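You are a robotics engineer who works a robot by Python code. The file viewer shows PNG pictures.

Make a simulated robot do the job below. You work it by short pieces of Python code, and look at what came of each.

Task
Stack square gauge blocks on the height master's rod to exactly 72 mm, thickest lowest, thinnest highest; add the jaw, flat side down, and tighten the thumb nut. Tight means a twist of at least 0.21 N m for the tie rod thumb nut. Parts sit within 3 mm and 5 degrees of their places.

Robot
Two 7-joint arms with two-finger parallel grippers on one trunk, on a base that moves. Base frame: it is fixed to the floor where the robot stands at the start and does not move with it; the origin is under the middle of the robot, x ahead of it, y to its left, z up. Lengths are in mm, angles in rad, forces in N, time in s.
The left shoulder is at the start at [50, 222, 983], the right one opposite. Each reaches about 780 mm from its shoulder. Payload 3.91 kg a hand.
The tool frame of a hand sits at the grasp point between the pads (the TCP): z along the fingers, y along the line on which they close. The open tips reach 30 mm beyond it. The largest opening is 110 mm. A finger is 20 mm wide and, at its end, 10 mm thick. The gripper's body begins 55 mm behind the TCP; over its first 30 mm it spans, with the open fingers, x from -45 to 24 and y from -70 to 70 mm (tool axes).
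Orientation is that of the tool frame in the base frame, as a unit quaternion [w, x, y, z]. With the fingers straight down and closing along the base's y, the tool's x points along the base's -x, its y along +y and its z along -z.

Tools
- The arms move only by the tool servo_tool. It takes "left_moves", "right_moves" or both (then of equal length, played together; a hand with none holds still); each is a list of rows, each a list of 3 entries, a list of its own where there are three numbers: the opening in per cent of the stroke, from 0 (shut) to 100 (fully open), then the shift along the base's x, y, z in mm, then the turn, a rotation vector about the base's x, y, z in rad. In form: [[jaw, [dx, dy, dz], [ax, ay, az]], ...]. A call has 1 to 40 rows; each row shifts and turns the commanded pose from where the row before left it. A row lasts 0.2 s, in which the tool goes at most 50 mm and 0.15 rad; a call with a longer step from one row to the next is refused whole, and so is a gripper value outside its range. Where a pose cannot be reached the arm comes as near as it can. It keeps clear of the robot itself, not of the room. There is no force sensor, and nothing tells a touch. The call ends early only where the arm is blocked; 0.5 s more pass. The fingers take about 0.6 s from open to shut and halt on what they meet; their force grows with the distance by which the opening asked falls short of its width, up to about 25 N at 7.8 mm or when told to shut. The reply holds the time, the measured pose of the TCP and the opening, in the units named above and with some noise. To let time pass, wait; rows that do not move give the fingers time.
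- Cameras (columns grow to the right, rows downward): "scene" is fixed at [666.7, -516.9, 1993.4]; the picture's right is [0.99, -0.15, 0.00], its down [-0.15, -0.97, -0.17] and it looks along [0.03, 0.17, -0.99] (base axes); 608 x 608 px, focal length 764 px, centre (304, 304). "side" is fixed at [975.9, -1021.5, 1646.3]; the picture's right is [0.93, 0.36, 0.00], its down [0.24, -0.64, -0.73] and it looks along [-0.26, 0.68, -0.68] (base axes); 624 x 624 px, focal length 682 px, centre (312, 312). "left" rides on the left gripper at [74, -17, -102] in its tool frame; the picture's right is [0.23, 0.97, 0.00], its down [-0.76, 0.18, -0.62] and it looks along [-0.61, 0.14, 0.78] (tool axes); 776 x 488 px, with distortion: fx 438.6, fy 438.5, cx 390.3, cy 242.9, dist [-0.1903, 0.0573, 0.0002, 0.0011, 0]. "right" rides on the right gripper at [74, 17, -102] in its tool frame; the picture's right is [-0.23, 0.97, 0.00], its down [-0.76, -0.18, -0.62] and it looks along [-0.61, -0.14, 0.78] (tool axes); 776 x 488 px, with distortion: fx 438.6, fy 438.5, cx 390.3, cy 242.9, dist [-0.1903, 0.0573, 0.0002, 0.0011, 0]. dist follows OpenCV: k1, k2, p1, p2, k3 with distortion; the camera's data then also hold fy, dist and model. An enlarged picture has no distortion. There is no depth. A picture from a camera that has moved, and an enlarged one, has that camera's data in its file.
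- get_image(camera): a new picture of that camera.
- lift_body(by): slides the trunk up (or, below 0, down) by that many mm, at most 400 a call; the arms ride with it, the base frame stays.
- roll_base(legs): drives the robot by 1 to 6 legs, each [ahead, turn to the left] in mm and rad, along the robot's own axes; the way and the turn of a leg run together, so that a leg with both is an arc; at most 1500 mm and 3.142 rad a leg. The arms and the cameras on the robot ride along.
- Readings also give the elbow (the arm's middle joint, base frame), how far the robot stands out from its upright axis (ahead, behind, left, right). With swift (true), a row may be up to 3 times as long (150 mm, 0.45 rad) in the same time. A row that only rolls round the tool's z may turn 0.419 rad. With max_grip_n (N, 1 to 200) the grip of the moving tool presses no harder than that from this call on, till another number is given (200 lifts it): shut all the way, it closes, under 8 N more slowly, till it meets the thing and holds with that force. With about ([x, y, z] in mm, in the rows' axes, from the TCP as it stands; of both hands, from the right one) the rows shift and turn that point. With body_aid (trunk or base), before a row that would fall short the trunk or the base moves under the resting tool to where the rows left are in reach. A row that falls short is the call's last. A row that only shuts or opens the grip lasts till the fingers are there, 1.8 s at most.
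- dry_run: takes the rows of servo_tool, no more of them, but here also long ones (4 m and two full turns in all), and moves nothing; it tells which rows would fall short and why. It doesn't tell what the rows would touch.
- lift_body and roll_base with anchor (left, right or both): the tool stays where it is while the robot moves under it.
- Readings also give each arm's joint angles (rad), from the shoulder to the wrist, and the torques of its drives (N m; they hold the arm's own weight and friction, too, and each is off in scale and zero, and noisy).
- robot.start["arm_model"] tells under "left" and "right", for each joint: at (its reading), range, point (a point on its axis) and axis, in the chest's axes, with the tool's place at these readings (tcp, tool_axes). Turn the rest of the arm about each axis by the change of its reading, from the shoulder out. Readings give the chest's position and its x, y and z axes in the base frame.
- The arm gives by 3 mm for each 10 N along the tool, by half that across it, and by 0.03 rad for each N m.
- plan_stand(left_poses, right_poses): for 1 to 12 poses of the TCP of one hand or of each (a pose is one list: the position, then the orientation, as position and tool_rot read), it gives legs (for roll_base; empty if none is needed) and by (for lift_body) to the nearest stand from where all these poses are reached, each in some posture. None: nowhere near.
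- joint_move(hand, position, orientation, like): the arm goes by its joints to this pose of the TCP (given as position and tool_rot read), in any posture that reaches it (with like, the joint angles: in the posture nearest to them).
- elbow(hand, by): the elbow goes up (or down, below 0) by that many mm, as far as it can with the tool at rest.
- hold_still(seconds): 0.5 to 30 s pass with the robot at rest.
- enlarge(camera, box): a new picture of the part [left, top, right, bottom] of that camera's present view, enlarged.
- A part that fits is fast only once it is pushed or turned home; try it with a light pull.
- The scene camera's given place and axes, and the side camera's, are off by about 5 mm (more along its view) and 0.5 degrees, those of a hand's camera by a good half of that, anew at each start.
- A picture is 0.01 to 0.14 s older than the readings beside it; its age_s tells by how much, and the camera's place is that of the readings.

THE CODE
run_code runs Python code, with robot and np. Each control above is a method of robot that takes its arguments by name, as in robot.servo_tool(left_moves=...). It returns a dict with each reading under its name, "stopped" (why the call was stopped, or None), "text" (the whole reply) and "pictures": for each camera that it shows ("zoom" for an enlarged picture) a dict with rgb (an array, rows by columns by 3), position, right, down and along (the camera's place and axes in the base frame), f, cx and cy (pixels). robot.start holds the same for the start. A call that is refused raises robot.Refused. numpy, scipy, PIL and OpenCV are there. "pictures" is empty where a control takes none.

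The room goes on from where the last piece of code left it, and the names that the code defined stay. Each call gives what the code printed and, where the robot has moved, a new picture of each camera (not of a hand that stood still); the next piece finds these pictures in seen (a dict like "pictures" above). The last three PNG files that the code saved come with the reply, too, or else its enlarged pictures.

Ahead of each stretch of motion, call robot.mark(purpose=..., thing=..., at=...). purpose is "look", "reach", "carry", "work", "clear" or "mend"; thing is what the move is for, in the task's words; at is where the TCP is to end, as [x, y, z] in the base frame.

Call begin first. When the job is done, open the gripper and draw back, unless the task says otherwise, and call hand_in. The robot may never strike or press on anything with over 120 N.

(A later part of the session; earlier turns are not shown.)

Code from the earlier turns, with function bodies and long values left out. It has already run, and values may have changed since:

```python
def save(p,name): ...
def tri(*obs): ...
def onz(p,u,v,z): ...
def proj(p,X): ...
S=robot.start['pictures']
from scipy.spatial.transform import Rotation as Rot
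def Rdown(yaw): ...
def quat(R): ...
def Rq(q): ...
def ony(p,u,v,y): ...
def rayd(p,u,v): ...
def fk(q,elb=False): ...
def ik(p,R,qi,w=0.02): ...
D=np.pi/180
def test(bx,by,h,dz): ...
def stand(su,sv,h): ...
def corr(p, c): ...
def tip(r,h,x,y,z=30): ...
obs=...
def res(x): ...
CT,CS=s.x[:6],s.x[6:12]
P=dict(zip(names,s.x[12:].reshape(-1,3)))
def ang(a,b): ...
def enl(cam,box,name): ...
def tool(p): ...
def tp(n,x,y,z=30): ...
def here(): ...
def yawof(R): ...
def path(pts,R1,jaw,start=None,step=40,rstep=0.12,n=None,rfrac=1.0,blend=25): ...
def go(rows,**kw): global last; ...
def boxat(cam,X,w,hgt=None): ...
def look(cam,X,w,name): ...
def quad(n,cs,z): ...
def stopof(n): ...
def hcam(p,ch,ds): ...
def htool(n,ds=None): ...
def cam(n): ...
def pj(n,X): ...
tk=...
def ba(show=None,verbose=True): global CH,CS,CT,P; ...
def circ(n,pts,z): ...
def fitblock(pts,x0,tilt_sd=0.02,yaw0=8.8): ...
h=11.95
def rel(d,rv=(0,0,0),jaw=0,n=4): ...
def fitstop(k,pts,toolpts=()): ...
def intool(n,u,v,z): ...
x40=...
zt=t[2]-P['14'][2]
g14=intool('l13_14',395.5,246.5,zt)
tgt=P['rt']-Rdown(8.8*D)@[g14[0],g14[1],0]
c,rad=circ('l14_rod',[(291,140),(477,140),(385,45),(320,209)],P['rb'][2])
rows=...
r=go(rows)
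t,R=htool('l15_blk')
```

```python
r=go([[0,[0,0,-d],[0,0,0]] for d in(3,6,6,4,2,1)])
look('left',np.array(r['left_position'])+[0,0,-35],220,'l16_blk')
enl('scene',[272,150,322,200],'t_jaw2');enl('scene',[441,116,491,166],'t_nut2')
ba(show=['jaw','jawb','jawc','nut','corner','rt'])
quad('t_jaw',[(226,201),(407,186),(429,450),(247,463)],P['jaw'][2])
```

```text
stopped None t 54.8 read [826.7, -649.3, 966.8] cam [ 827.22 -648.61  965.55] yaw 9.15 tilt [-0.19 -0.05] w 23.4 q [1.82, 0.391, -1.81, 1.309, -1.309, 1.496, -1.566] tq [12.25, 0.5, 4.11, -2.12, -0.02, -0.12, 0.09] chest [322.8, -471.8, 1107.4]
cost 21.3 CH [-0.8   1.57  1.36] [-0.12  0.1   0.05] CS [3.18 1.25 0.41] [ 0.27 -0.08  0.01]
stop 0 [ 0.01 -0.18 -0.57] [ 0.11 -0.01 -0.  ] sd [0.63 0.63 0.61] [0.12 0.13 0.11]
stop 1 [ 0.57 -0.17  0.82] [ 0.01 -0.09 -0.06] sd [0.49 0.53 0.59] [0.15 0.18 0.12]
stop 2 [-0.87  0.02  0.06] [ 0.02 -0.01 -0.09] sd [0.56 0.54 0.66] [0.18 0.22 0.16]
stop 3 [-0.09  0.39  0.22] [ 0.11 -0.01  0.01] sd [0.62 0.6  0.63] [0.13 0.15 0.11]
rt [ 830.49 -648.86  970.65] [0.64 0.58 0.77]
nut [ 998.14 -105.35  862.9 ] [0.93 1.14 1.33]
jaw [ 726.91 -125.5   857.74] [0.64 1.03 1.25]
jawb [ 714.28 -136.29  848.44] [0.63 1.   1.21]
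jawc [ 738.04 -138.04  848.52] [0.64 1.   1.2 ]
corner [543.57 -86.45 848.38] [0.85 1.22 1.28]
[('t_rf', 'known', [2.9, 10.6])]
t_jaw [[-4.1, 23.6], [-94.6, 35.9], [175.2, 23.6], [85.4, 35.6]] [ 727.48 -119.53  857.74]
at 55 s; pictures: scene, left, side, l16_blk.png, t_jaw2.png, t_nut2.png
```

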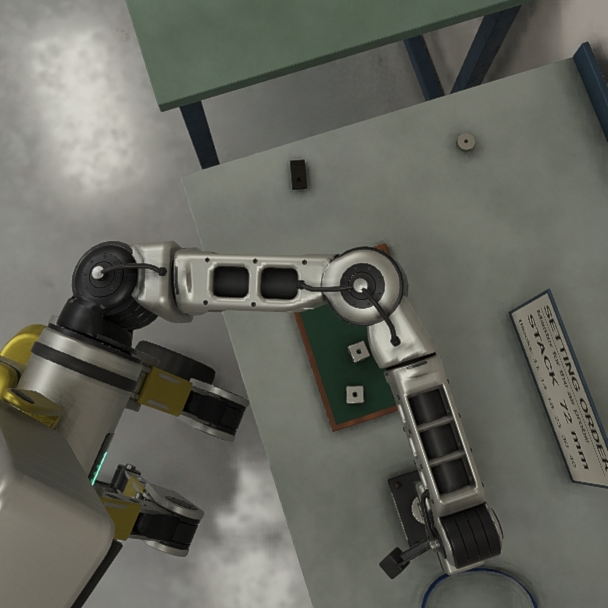

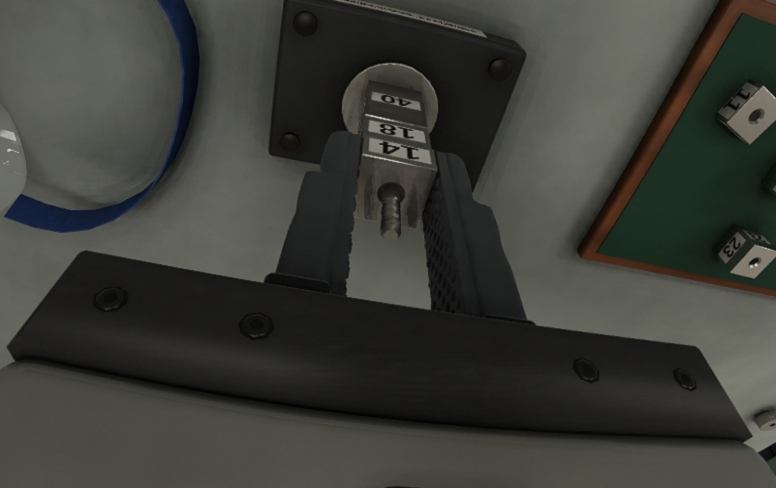

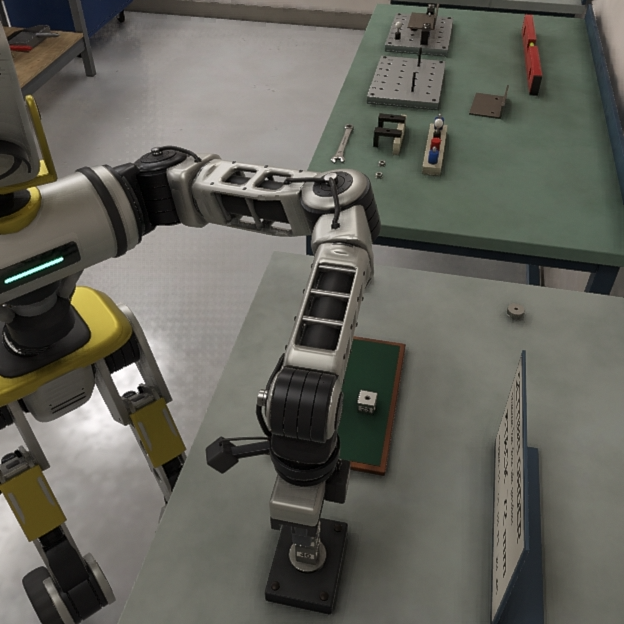

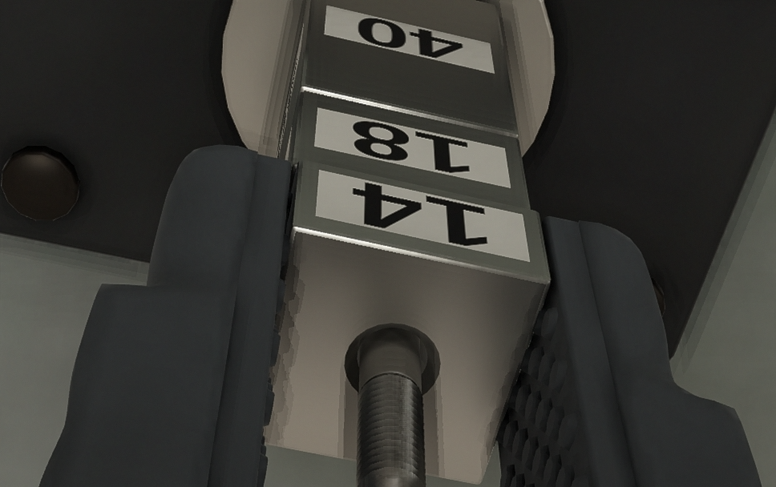

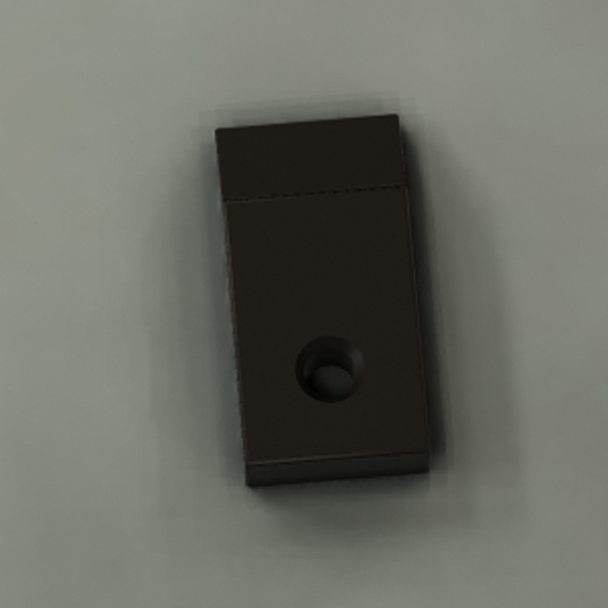

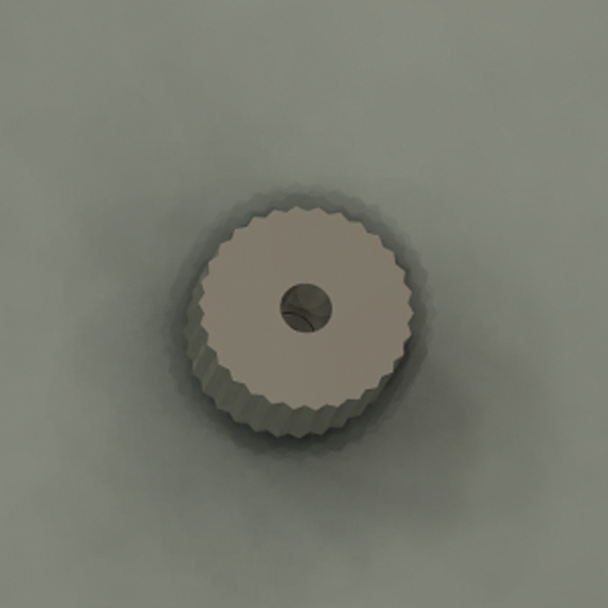

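```python
robot.mark(purpose='clear',thing='14 mm gauge block',at=[828,-649,1020])
r=go([[42,[0,0,0],[0,0,0]]])
jd=np.array([np.cos(85.4*D),np.sin(85.4*D),0]);gj=P['jaw']+4*jd
robot.mark(purpose='reach',thing='jaw',at=[gj[0],gj[1],880.5])
t=np.array([827.6,-649.0,965.5])
rows=path([[t[0],t[1],1050],[gj[0],gj[1],990],[gj[0],gj[1],912]],Rdown(85.4*D),42,start=(t,Rdown(9.0*D)),blend=40,step=44)
print(len(rows),robot.dry_run(left_moves=rows)['text'])
r=go(rows)
look('left',P['jaw']+8*jd,280,'l17_jaw');look('side',P['jaw']+[0,0,15],80,'s17_jaw');look('side',[830,-648.6,925],104,'s17_z')
print(pj('l17_jaw',P['jaw']),pj('l17_jaw',P['jawb']),pj('l17_jaw',P['jawc']))
```

```text
stopped None t 55.4 read [826.4, -649.2, 964.2] cam [ 827.75 -648.45  965.54] yaw 9.05 tilt [-0.09 -0.11] w 46.4 q [1.82, 0.393, -1.812, 1.311, -1.311, 1.492, -1.566] tq [12.35, 0.41, 4.95, -2.61, 0.08, 0.02, 0.0] chest [322.9, -471.9, 1107.3]
23 every row is in reach
stopped None t 60.4 read [725.4, -119.9, 910.4] cam [ 727.5  -120.73  911.18] yaw 85.17 tilt [ 0.14 -0.22] w 46.4 q [1.583, 2.251, -1.581, 2.168, -1.576, 1.573, -1.201] tq [-2.52, -0.12, 4.3, -1.06, -0.02, -0.04, 0.0] chest [322.5, -472.2, 1102.6]
[403.51 207.25] [499.84 122.66] [338.78  87.52]
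at 60 s; pictures: scene, left, side, l17_jaw.png, s17_jaw.png, s17_z.png
```

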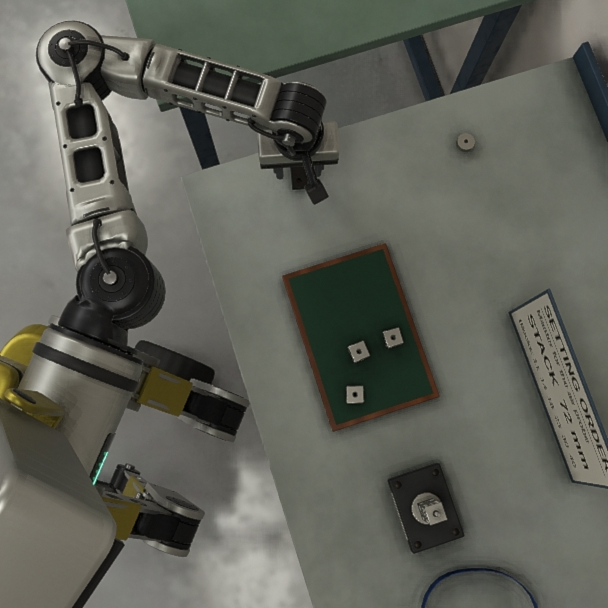

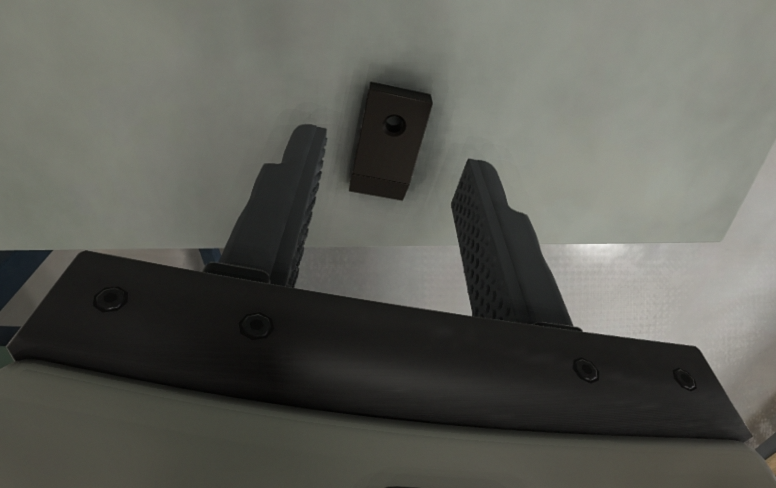

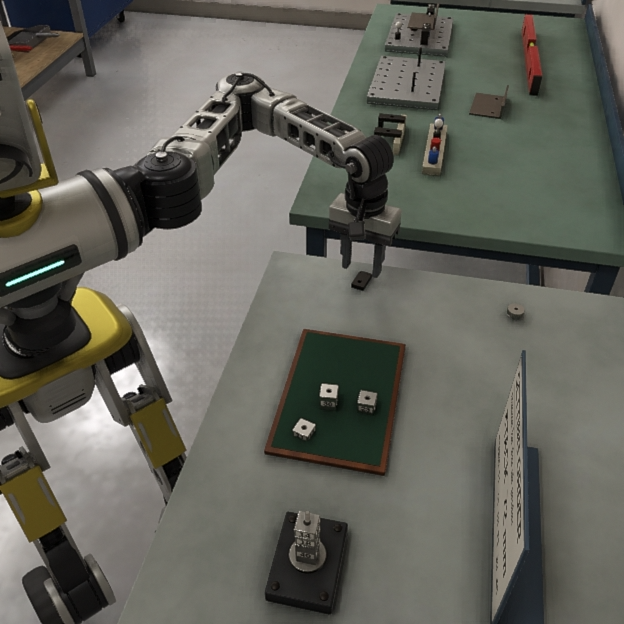

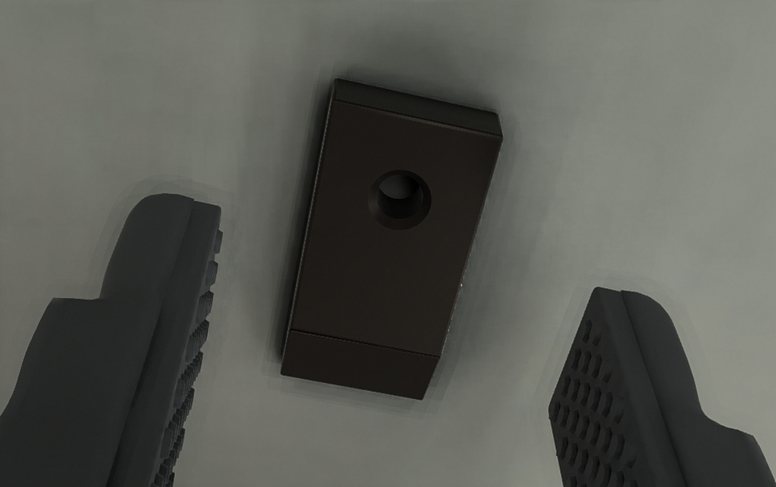

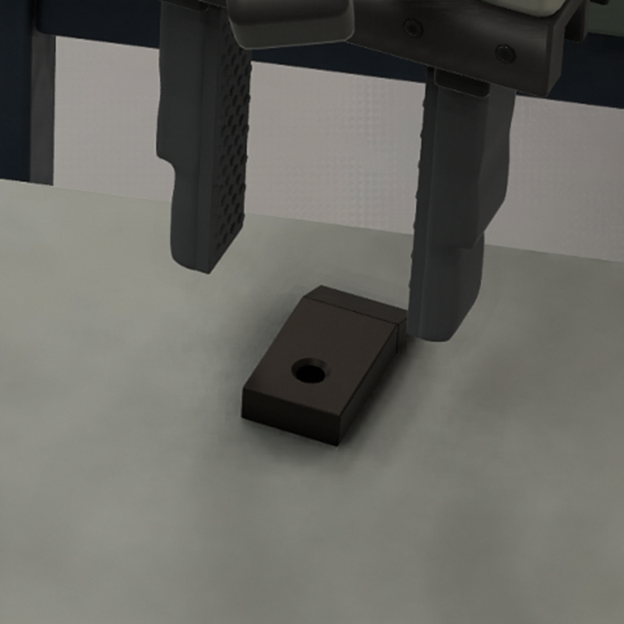

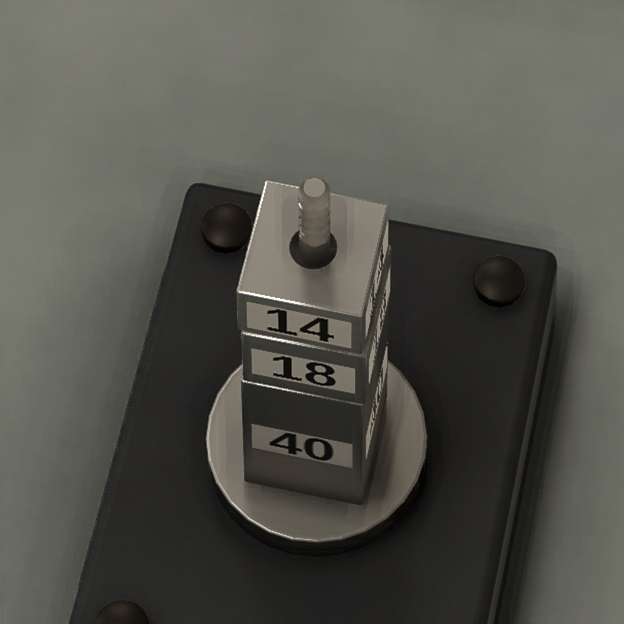

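```python
obs['jaw']+=[('l17_jaw',400,199.5,1.5),('s17_jaw',311,370,1.5)]
obs['jawb']+=[('l17_jaw',497,114,2),('s17_jaw',241,417,2)];obs['jawc']+=[('l17_jaw',336,78,2),('s17_jaw',339,445,2)]
tk+=[('s17_jaw','l17_jaw',(9.7,23.9,30),209,274,2.5),('s17_jaw','l17_jaw',(-9.7,23.9,30),243,228,2.5),('s17_jaw','l17_jaw',(9.7,-23.9,30),407,335,2.5),
('l17_jaw','l17_jaw',(9.7,-23.9,30),222,206,3),('l17_jaw','l17_jaw',(9.7,23.9,30),594,286,3),('l17_jaw','l17_jaw',(-9.7,23.9,30),548,415,3)]
ba(show=['jaw','jawb','jawc','nut','corner','rt','rb'])
quad('l17_jaw',[(333,98),(503,137),(440,357),(289,329)],P['jaw'][2])
t,R=htool('l17_jaw');print(t,yawof(R),R[:2,2]/D)
```

```text
cost 25.7 CH [-0.79  1.52  1.42] [-0.13  0.1   0.04] CS [3.1  1.68 0.95] [ 0.3  -0.08  0.02]
stop 0 [ 0.04 -0.21 -0.68] [ 0.12 -0.02 -0.02] sd [0.63 0.63 0.6 ] [0.12 0.13 0.11]
stop 1 [ 0.64 -0.49  1.12] [ 0.   -0.1  -0.07] sd [0.45 0.47 0.54] [0.15 0.18 0.12]
stop 2 [-0.76 -0.31  0.34] [-0.   -0.02 -0.11] sd [0.54 0.49 0.63] [0.18 0.22 0.16]
stop 3 [-0.17  0.38  0.34] [ 0.13 -0.01 -0.01] sd [0.6  0.56 0.63] [0.13 0.15 0.1 ]
stop 17 [-0.48  0.64 -0.5 ] [0.06 0.05 0.01] sd [0.52 0.61 0.66] [0.22 0.21 0.22]
rt [ 830.4  -648.85  970.82] [0.61 0.55 0.74]
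rb [ 830.41 -648.85  876.5 ] [0.62 0.55 0.88]
nut [ 997.85 -106.25  863.72] [0.79 0.99 1.19]
jaw [ 727.14 -126.49  858.75] [0.51 0.73 0.91]
jawb [ 714.5  -137.22  849.4 ] [0.52 0.72 0.91]
jawc [ 738.14 -139.02  849.59] [0.52 0.71 0.9 ]
corner [544.04 -87.42 849.41] [0.78 1.03 1.05]
[('t_rf', 'known', [0.9, 10.1]), ('l17_jaw', 'tool', [-0.7, -5.6])]
l17_jaw [[175.2, 23.7], [85.7, 35.6], [-3.9, 23.8], [-94.4, 36.0]] [ 727.71 -120.56  858.75]
[ 727.02 -120.09  910.69] 85.18358154419877 [ 0.09 -0.17]
at 60 s; pictures: none, as the robot has not moved
```

```python
jd=np.array([np.cos(85.6*D),np.sin(85.6*D),0]);gj=P['jaw']+4*jd
robot.mark(purpose='reach',thing='jaw',at=[gj[0],gj[1],881.5])
rows=path([[gj[0],gj[1],893],[gj[0],gj[1],881.7]],Rdown(85.6*D),42,start=(t,Rdown(yawof(R)*D)),n=5,rfrac=0.7)
rows+=[[42,[0,0,0],[0,0,0]],[0,[0,0,0],[0,0,0]]]
r=go(rows)
look('left',P['jaw']+6*jd,280,'l18_jaw');look('side',P['jaw']+[0,0,5],60,'s18_jaw')
print(pj('l18_jaw',P['jaw']),pj('l18_jaw',P['jawb']),pj('l18_jaw',P['jawc']),pj('s18_jaw',P['jaw']))
```

```text
stopped None t 62.4 read [727.7, -122.9, 883.1] cam [ 727.65 -124.3   882.77] yaw 85.71 tilt [ 0.11 -0.32] w 23.8 q [1.58, 2.238, -1.681, 2.168, -1.632, 1.485, -1.176] tq [-2.21, -0.07, 4.85, -0.64, 0.08, -0.02, 0.05] chest [323.0, -472.9, 1100.6]
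[402.13 209.79] [515.3  110.69] [328.1  70.3] [320.84 337.46]
at 62 s; pictures: scene, left, side, l18_jaw.png, s18_jaw.png
```

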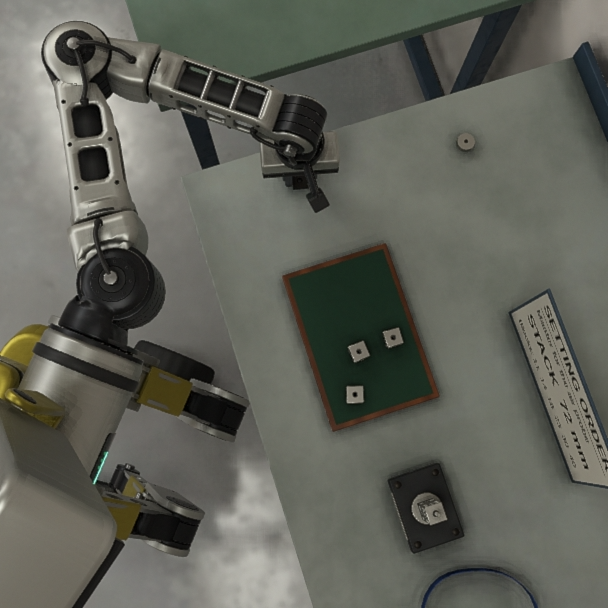

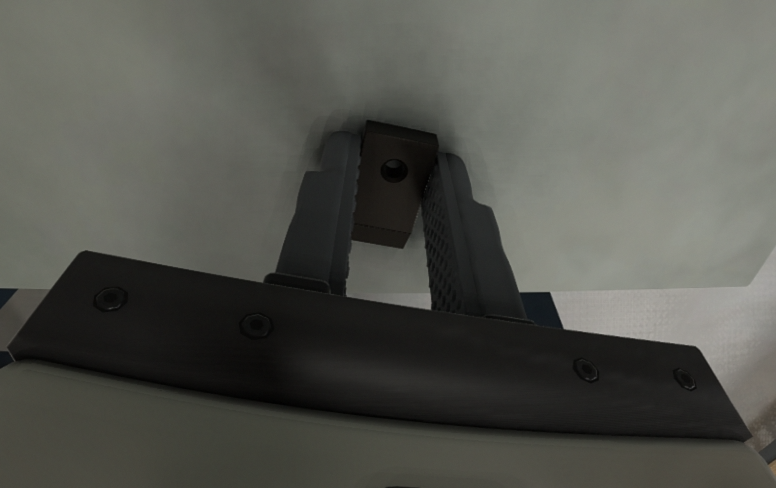

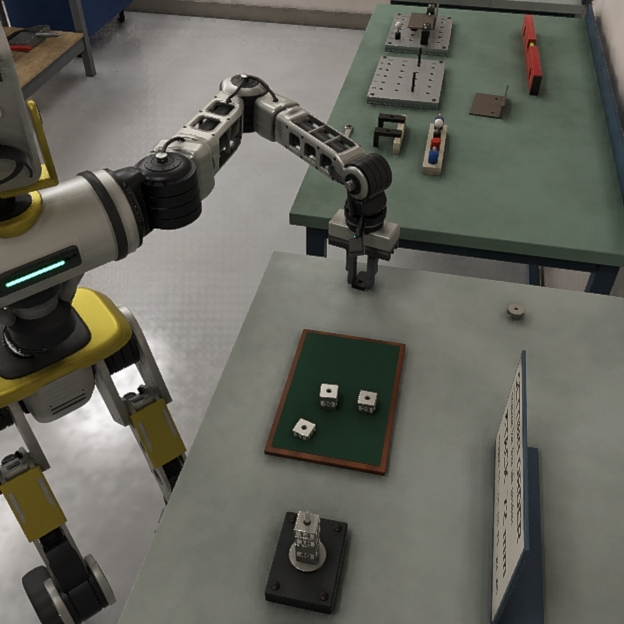

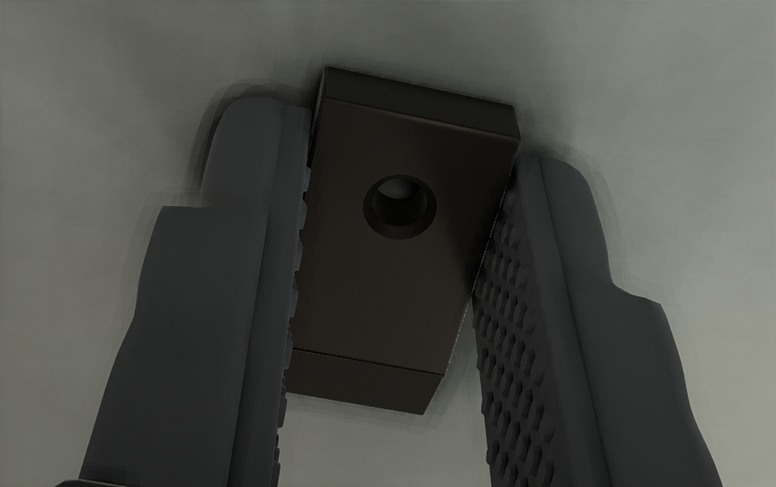

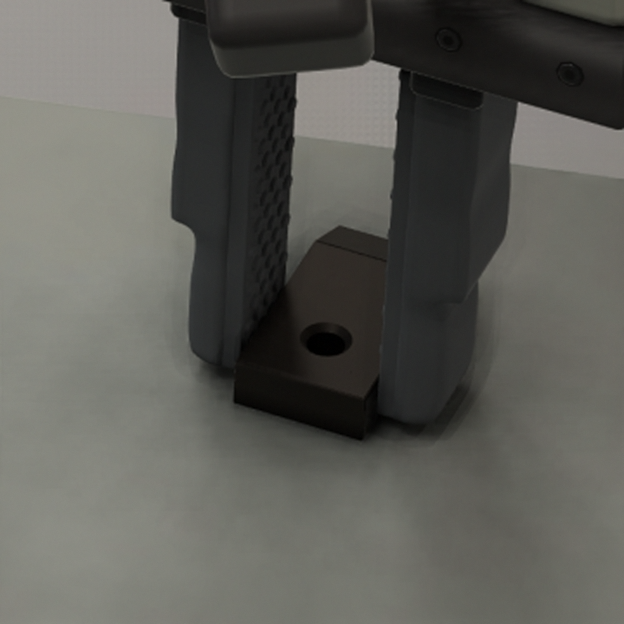

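```python
zt=24.0;gJ=intool('l18_jaw',400,206.5,zt);print(gJ)
t=np.array([727.7,-123.7,882.8])
tgt=P['rt']-Rdown(98.8*D)@[gJ[0],gJ[1],0]
robot.mark(purpose='carry',thing='jaw',at=[tgt[0],tgt[1],982.5])
rows=path([[t[0],t[1],985],[tgt[0],tgt[1],1045],[tgt[0],tgt[1],1014]],Rdown(98.8*D),0,start=(t,Rdown(85.7*D)),blend=50)
print(len(rows),robot.dry_run(left_moves=rows)['text'])
r=go(rows)
look('left',[830,-648.6,945],330,'l19_rod');look('side',[830,-648.6,975],70,'s19_z');look('left',[830,-648.6,990],220,'l19_jaw')
print([(k,pj('l19_rod',P[k])) for k in('rt','rb','b1','b2','b3','b4')],pj('s19_z',P['rt']))
```

```text
[ 2.5   0.04 24.  ]
25 every row is in reach
stopped None t 67.9 read [829.9, -646.5, 1015.3] cam [ 830.69 -647.12 1014.24] yaw 98.87 tilt [ 0.29 -0.18] w 23.8 q [1.733, 0.391, -1.475, 1.257, -1.48, 1.765, 0.002] tq [13.31, 0.48, 4.76, -0.82, 0.0, 0.05, -0.03] chest [323.5, -472.2, 1099.3]
[('rt', array([387.72, 321.05])), ('rb', array([385.07, 149.69])), ('b1', array([449.2 , 326.34])), ('b2', array([246.51, 282.36])), ('b3', array([303.19, -88.39])), ('b4', array([554.54, -19.78]))] [315.12 340.96]
at 68 s; pictures: scene, left, side, l19_rod.png, s19_z.png, l19_jaw.png
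```

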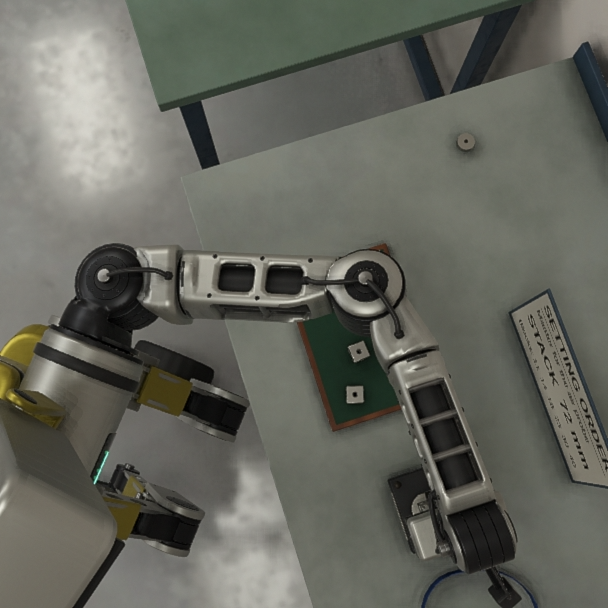

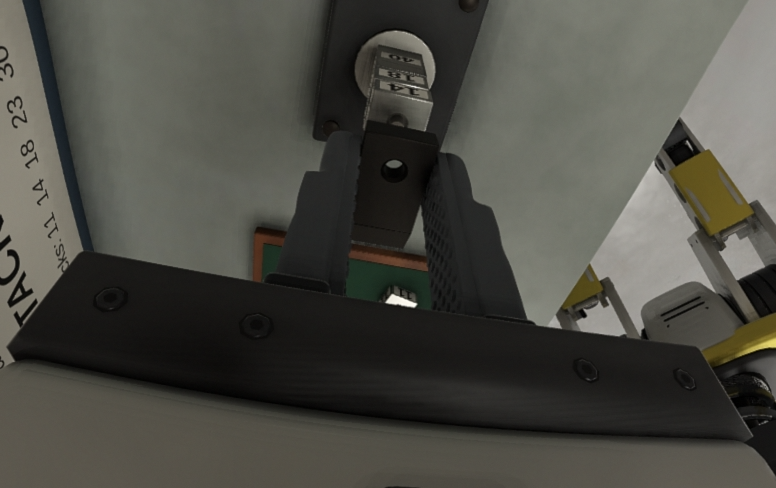

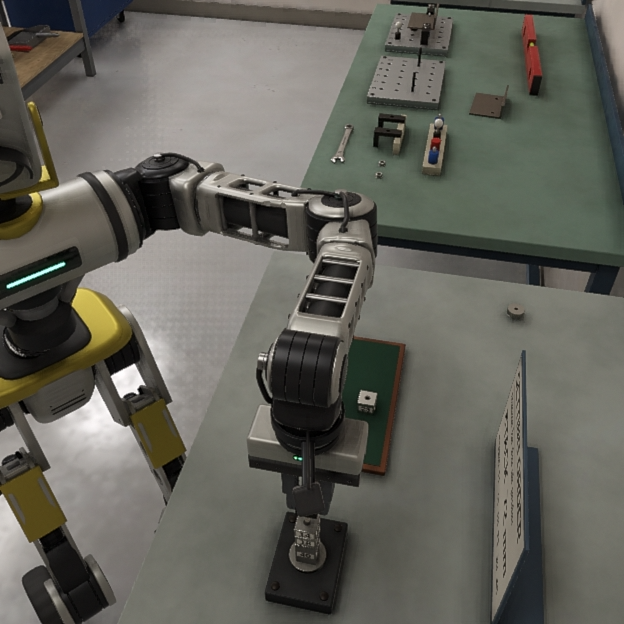

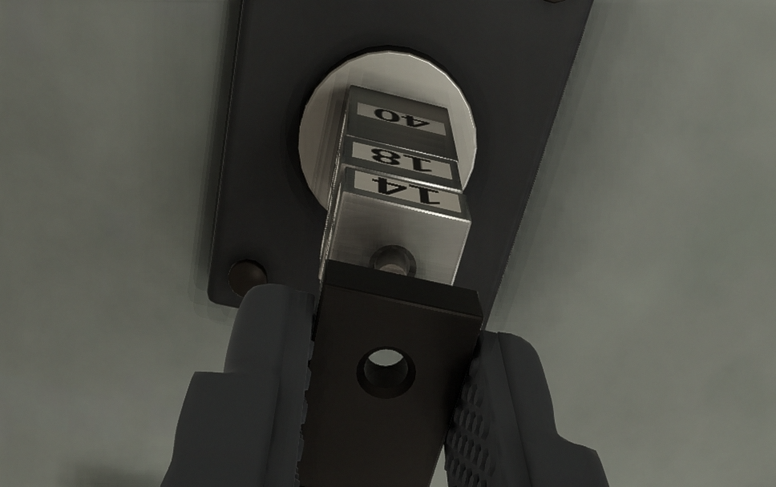

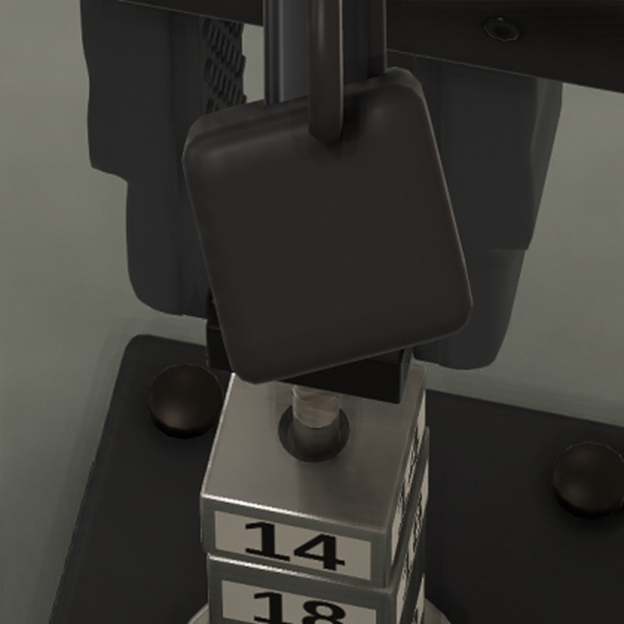

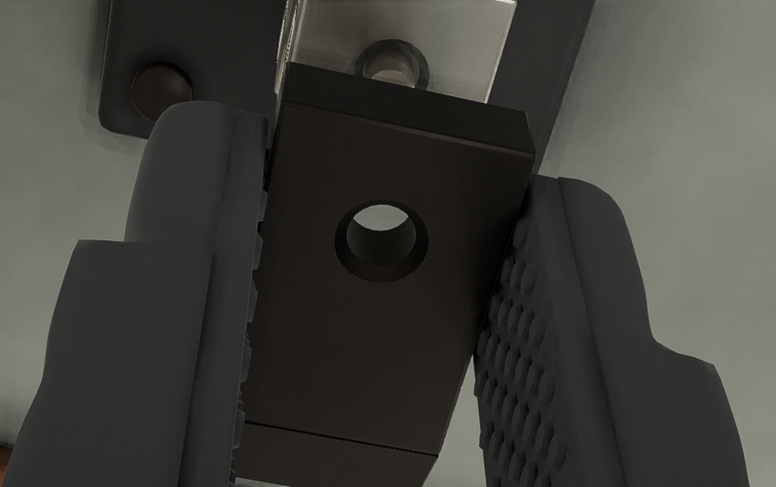

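```python
x14=fitblock([('s19_z',(-h,-h,13.85),201,494,2),('s19_z',(h,-h,13.85),386,531,2),('s19_z',(0,0,14),314,433,2),('s17_z',(-h,-h,13.85),237,292,1.5),('s17_z',(h,-h,13.85),363,317,1.5),('s17_z',(h,h,13.85),389,206,1.5),('s17_z',(-h,h,13.85),266,181,1.5),
('l16_blk',(0,0,14),392.5,364,15)],[830,-648,935],tilt_sd=0.0005)
def on(x,l):return x[:3]+Rot.from_euler('z',x[5]).as_matrix()@l
p14=[onz(cam('s17_z'),u,v,949.2) for u,v in[(237,292),(363,317),(313,247)]];print(p14)
c,rad=circ('l19_rod',[(299,141),(477,143),(388,51),(322,205)],P['rb'][2]);print(c-P['rb'],rad)
t,R=fitstop(19,[('l19_rod','rb',*pj('l19_rod',c),1.5),('l19_rod','b2',247.5,278,2),('l19_rod',p14[1],341,191,2),('l19_rod',p14[0],472,221,2),('l19_rod',on(x40,[h,-h,0.1]),351,85,2),('l19_rod',on(x40,[-h,-h,0.1]),446,108,2),('l19_jaw',p14[2],391.5,72,2.5)])
print(intool('l19_jaw',381.5,240.5,zt),'bottom by tool',t+R@(gJ+[0,0,9.4])-P['rt'])
xb=fitblock([('l19_jaw',(h,-h,9.3),283,99,2),('l19_jaw',(-h,-h,9.3),535,154,2),('l19_jaw',(h,-h,0.1),287,61,2),('l19_jaw',(-h,-h,0.1),526,112,2),('l19_jaw',(0,0,9.4),381.5,240.5,1),('l19_jaw',(-h,23.9,9.3),440,456,3),
('s19_z',(h,-h,0.1),399,403,2),('s19_z',(-h,-h,0.1),210,365,3)],[830,-648,982],tilt_sd=0.01)
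```

```text
bottom centre [ 829.6  -647.41  932.91] rot [-0.   -0.    8.43] sd [0.38 0.92 1.73] [0.03 0.03 0.41] res [-0.2  1.2  0.3  1.5  0.2 -1.5 -0.   0.  -0.5  0.3  0.  -1.1  0.3 -0.6
  0.5 -0.2] minus rod tip [ -0.8    1.44 -37.91]
[array([ 820.09, -662.23,  949.2 ]), array([ 843.76, -658.61,  949.2 ]), array([ 829.95, -648.6 ,  949.2 ])]
[-0.55 -0.55  0.  ] 21.953703633663878
stop 19 [0.38 0.67 0.5 ] [-0.01 -0.01  0.08] sd [0.32 0.37 0.76] [0.15 0.16 0.21] res [-0.3 -0.8  0.6  0.9  0.3 -0.5 -0.6 -0.3 -0.4 -0.4  0.7  0.1 -0.2  1.2] 
 tool [ 831.08 -646.45 1014.74] yaw 98.95 tilt [ 0.3  -0.19]
[ 2.51  0.04 24.  ] bottom by tool [ 1.2  -0.18 10.53]
bottom centre [ 831.39 -648.47  980.44] rot [0.33 0.   9.15] sd [0.18 0.35 0.7 ] [0.48 0.48 0.36] res [-0.2  0.6  0.2 -0.1 -0.  -0.3  0.5  0.1 -0.4  0.1 -0.2 -0.5  0.2  0.
 -1.1  0.7] minus rod tip [0.99 0.38 9.62]
at 68 s; pictures: none, as the robot has not moved
```

```python
rows=[[0,[-0.5,-0.05,-3],[0,0.1*D,-0.1*D]],[0,[-0.5,-0.05,-4],[0,0.1*D,-0.1*D]]]+[[0,[0,0,-d],[0,0,0]] for d in(2.5,2,2.5,3.5,2.5)]
r=go(rows,about=[0,-2.5,-33])
look('left',np.array(r['left_position'])+[0,0,-30],260,'l20_blk')
t,R=htool('l20_blk');print(pj('l20_blk',t+R@gJ))
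```

```text
stopped None t 69.8 read [829.7, -644.5, 994.1] cam [ 829.79 -645.32  993.89] yaw 98.80 tilt [-0.21 -0.09] w 23.8 q [1.696, 0.401, -1.485, 1.278, -1.494, 1.733, 0.009] tq [12.72, 0.16, 5.01, -1.48, -0.09, -0.06, 0.03] chest [323.5, -472.2, 1099.3]
[397.88 253.88]
at 70 s; pictures: scene, left, side, l20_blk.png
```

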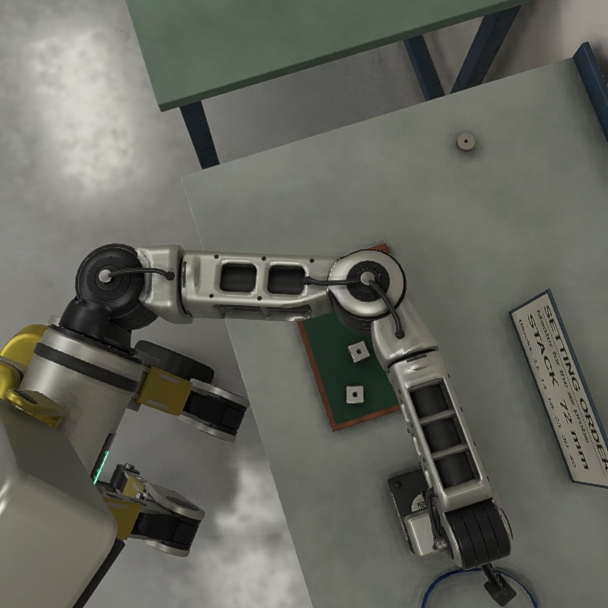

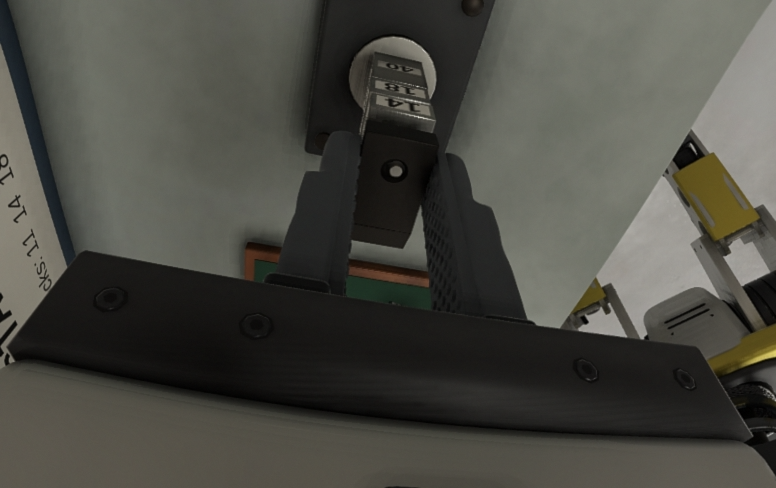

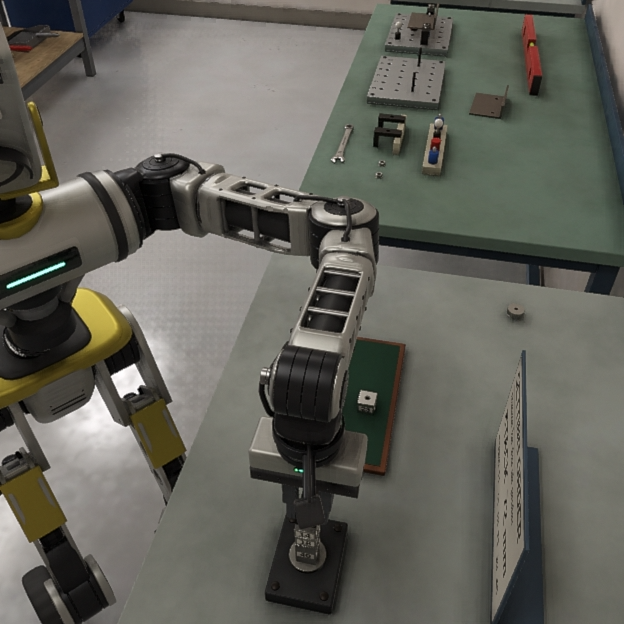

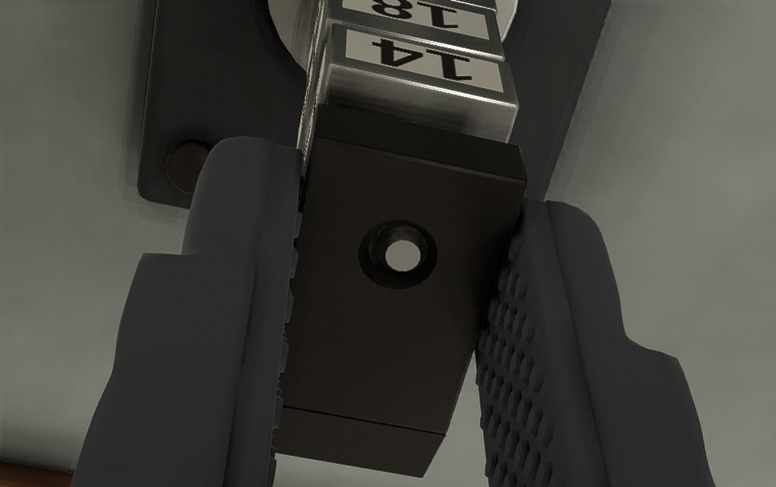

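```python
r=go([[0,[0,0,-d],[0,0,0]] for d in(2.5,4,3.5,1.7,0.8)])
look('left',np.array(r['left_position'])+[0,0,-35],220,'l21_blk');look('side',[830,-648.6,955],70,'s21_z')
t,R=htool('l21_blk');print(pj('l21_blk',t+R@gJ))
enl('side',[495,290,540,335],'s_nut2')
```

```text
stopped None t 70.9 read [830.3, -646.3, 982.1] cam [ 831.21 -645.74  981.74] yaw 98.79 tilt [-0.2  -0.21] w 23.8 q [1.686, 0.408, -1.513, 1.293, -1.492, 1.698, 0.012] tq [11.65, 0.63, 4.31, -1.33, -0.14, -0.13, 0.03] chest [323.0, -472.8, 1100.8]
[388.86 284.51]
at 71 s; pictures: scene, left, side, l21_blk.png, s21_z.png, s_nut2.png
```

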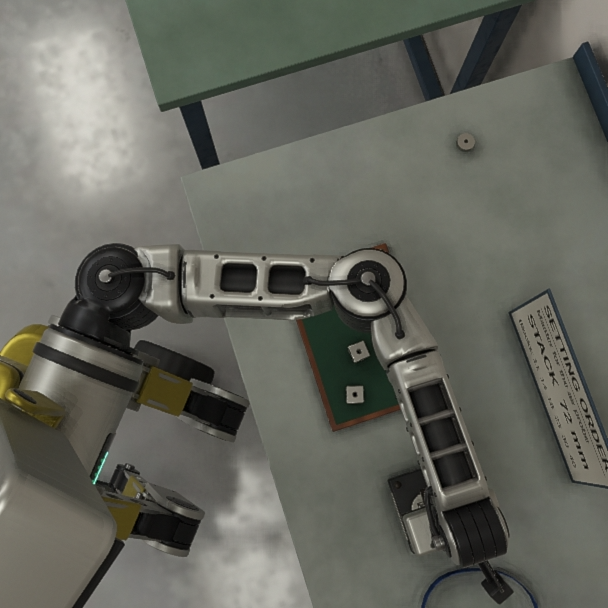

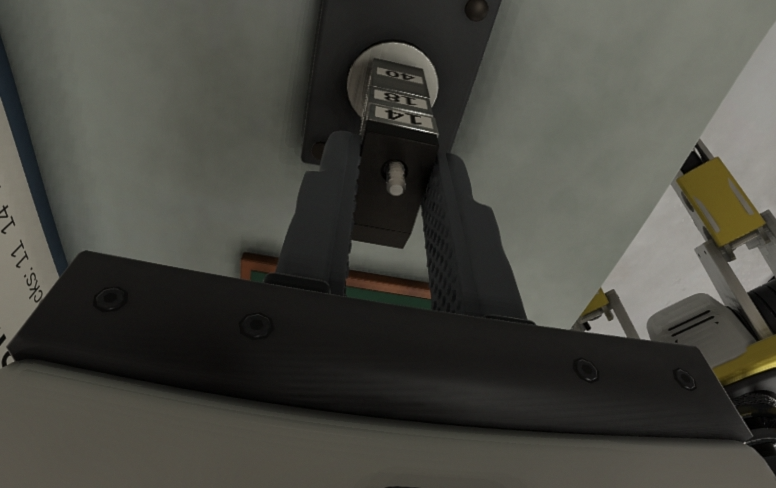

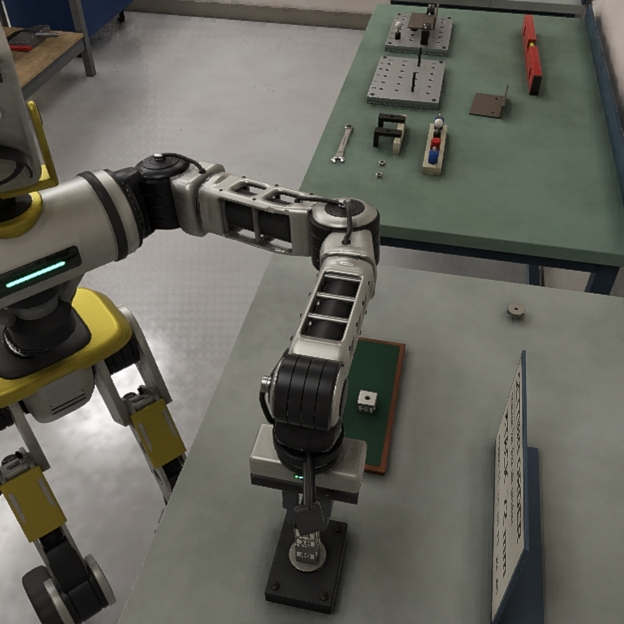

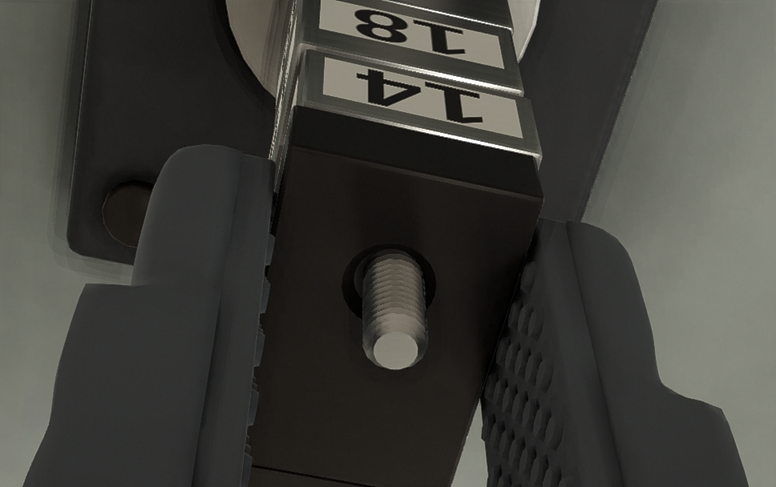

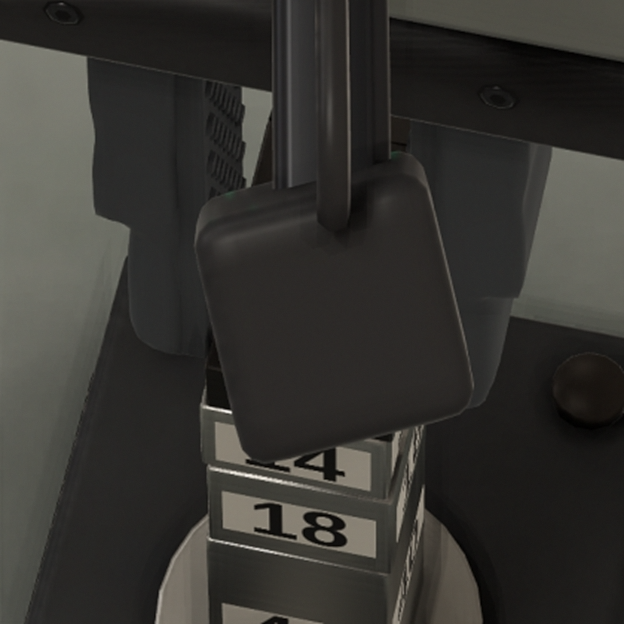

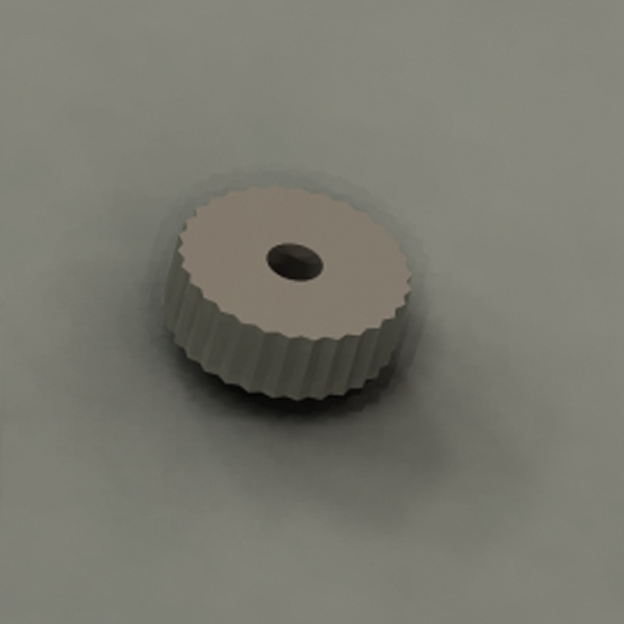

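```python
print('sign top',tri((corr(S['scene'],CT),551,290),(corr(S['side'],CS),524,352)))
robot.mark(purpose='clear',thing='jaw',at=[831,-646,1020])
r=go([[45,[0,0,0],[0,0,0]]])
N=P['nut']
robot.mark(purpose='reach',thing='thumb nut',at=[N[0],N[1],883])
t=np.array([830.5,-646.1,981.8])
rows=path([[t[0],t[1],1055],[N[0],N[1],1000],[N[0],N[1],912]],Rdown(180*D),45,start=(t,Rdown(98.8*D)),blend=40,step=44)
d=robot.dry_run(left_moves=rows)['text'];print(len(rows),d)
assert 'every row is in reach' in d
r=go(rows)
look('left',N,240,'l22_nut');look('side',N+[0,0,20],80,'s22_nut');look('side',[830,-648.6,935],104,'s22_z')
print(pj('l22_nut',N),pj('s22_nut',N))
```

```text
sign top (array([1015.44, -386.03, 1038.63]), [1.2258155873759686, 1.2258155873757686])
stopped None t 71.5 read [830.0, -646.6, 980.0] cam [ 831.1  -645.78  979.29] yaw 98.83 tilt [-0.18 -0.17] w 49.5 q [1.682, 0.41, -1.515, 1.297, -1.496, 1.695, 0.014] tq [12.78, -0.32, 5.07, -1.58, 0.03, 0.06, 0.01] chest [323.1, -472.9, 1100.7]
24 every row is in reach
stopped None t 76.7 read [995.3, -106.4, 911.8] cam [ 998.22 -106.22  911.91] yaw 179.89 tilt [-0.03 -0.26] w 49.5 q [1.511, 1.312, -1.48, 0.81, -1.6, 1.585, 0.031] tq [6.71, 1.18, 3.85, -0.97, -0.03, -0.01, -0.02] chest [322.8, -473.2, 1102.9]
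[389.64 256.36] [298.61 381.34]
at 77 s; pictures: scene, left, side, l22_nut.png, s22_nut.png, s22_z.png
```

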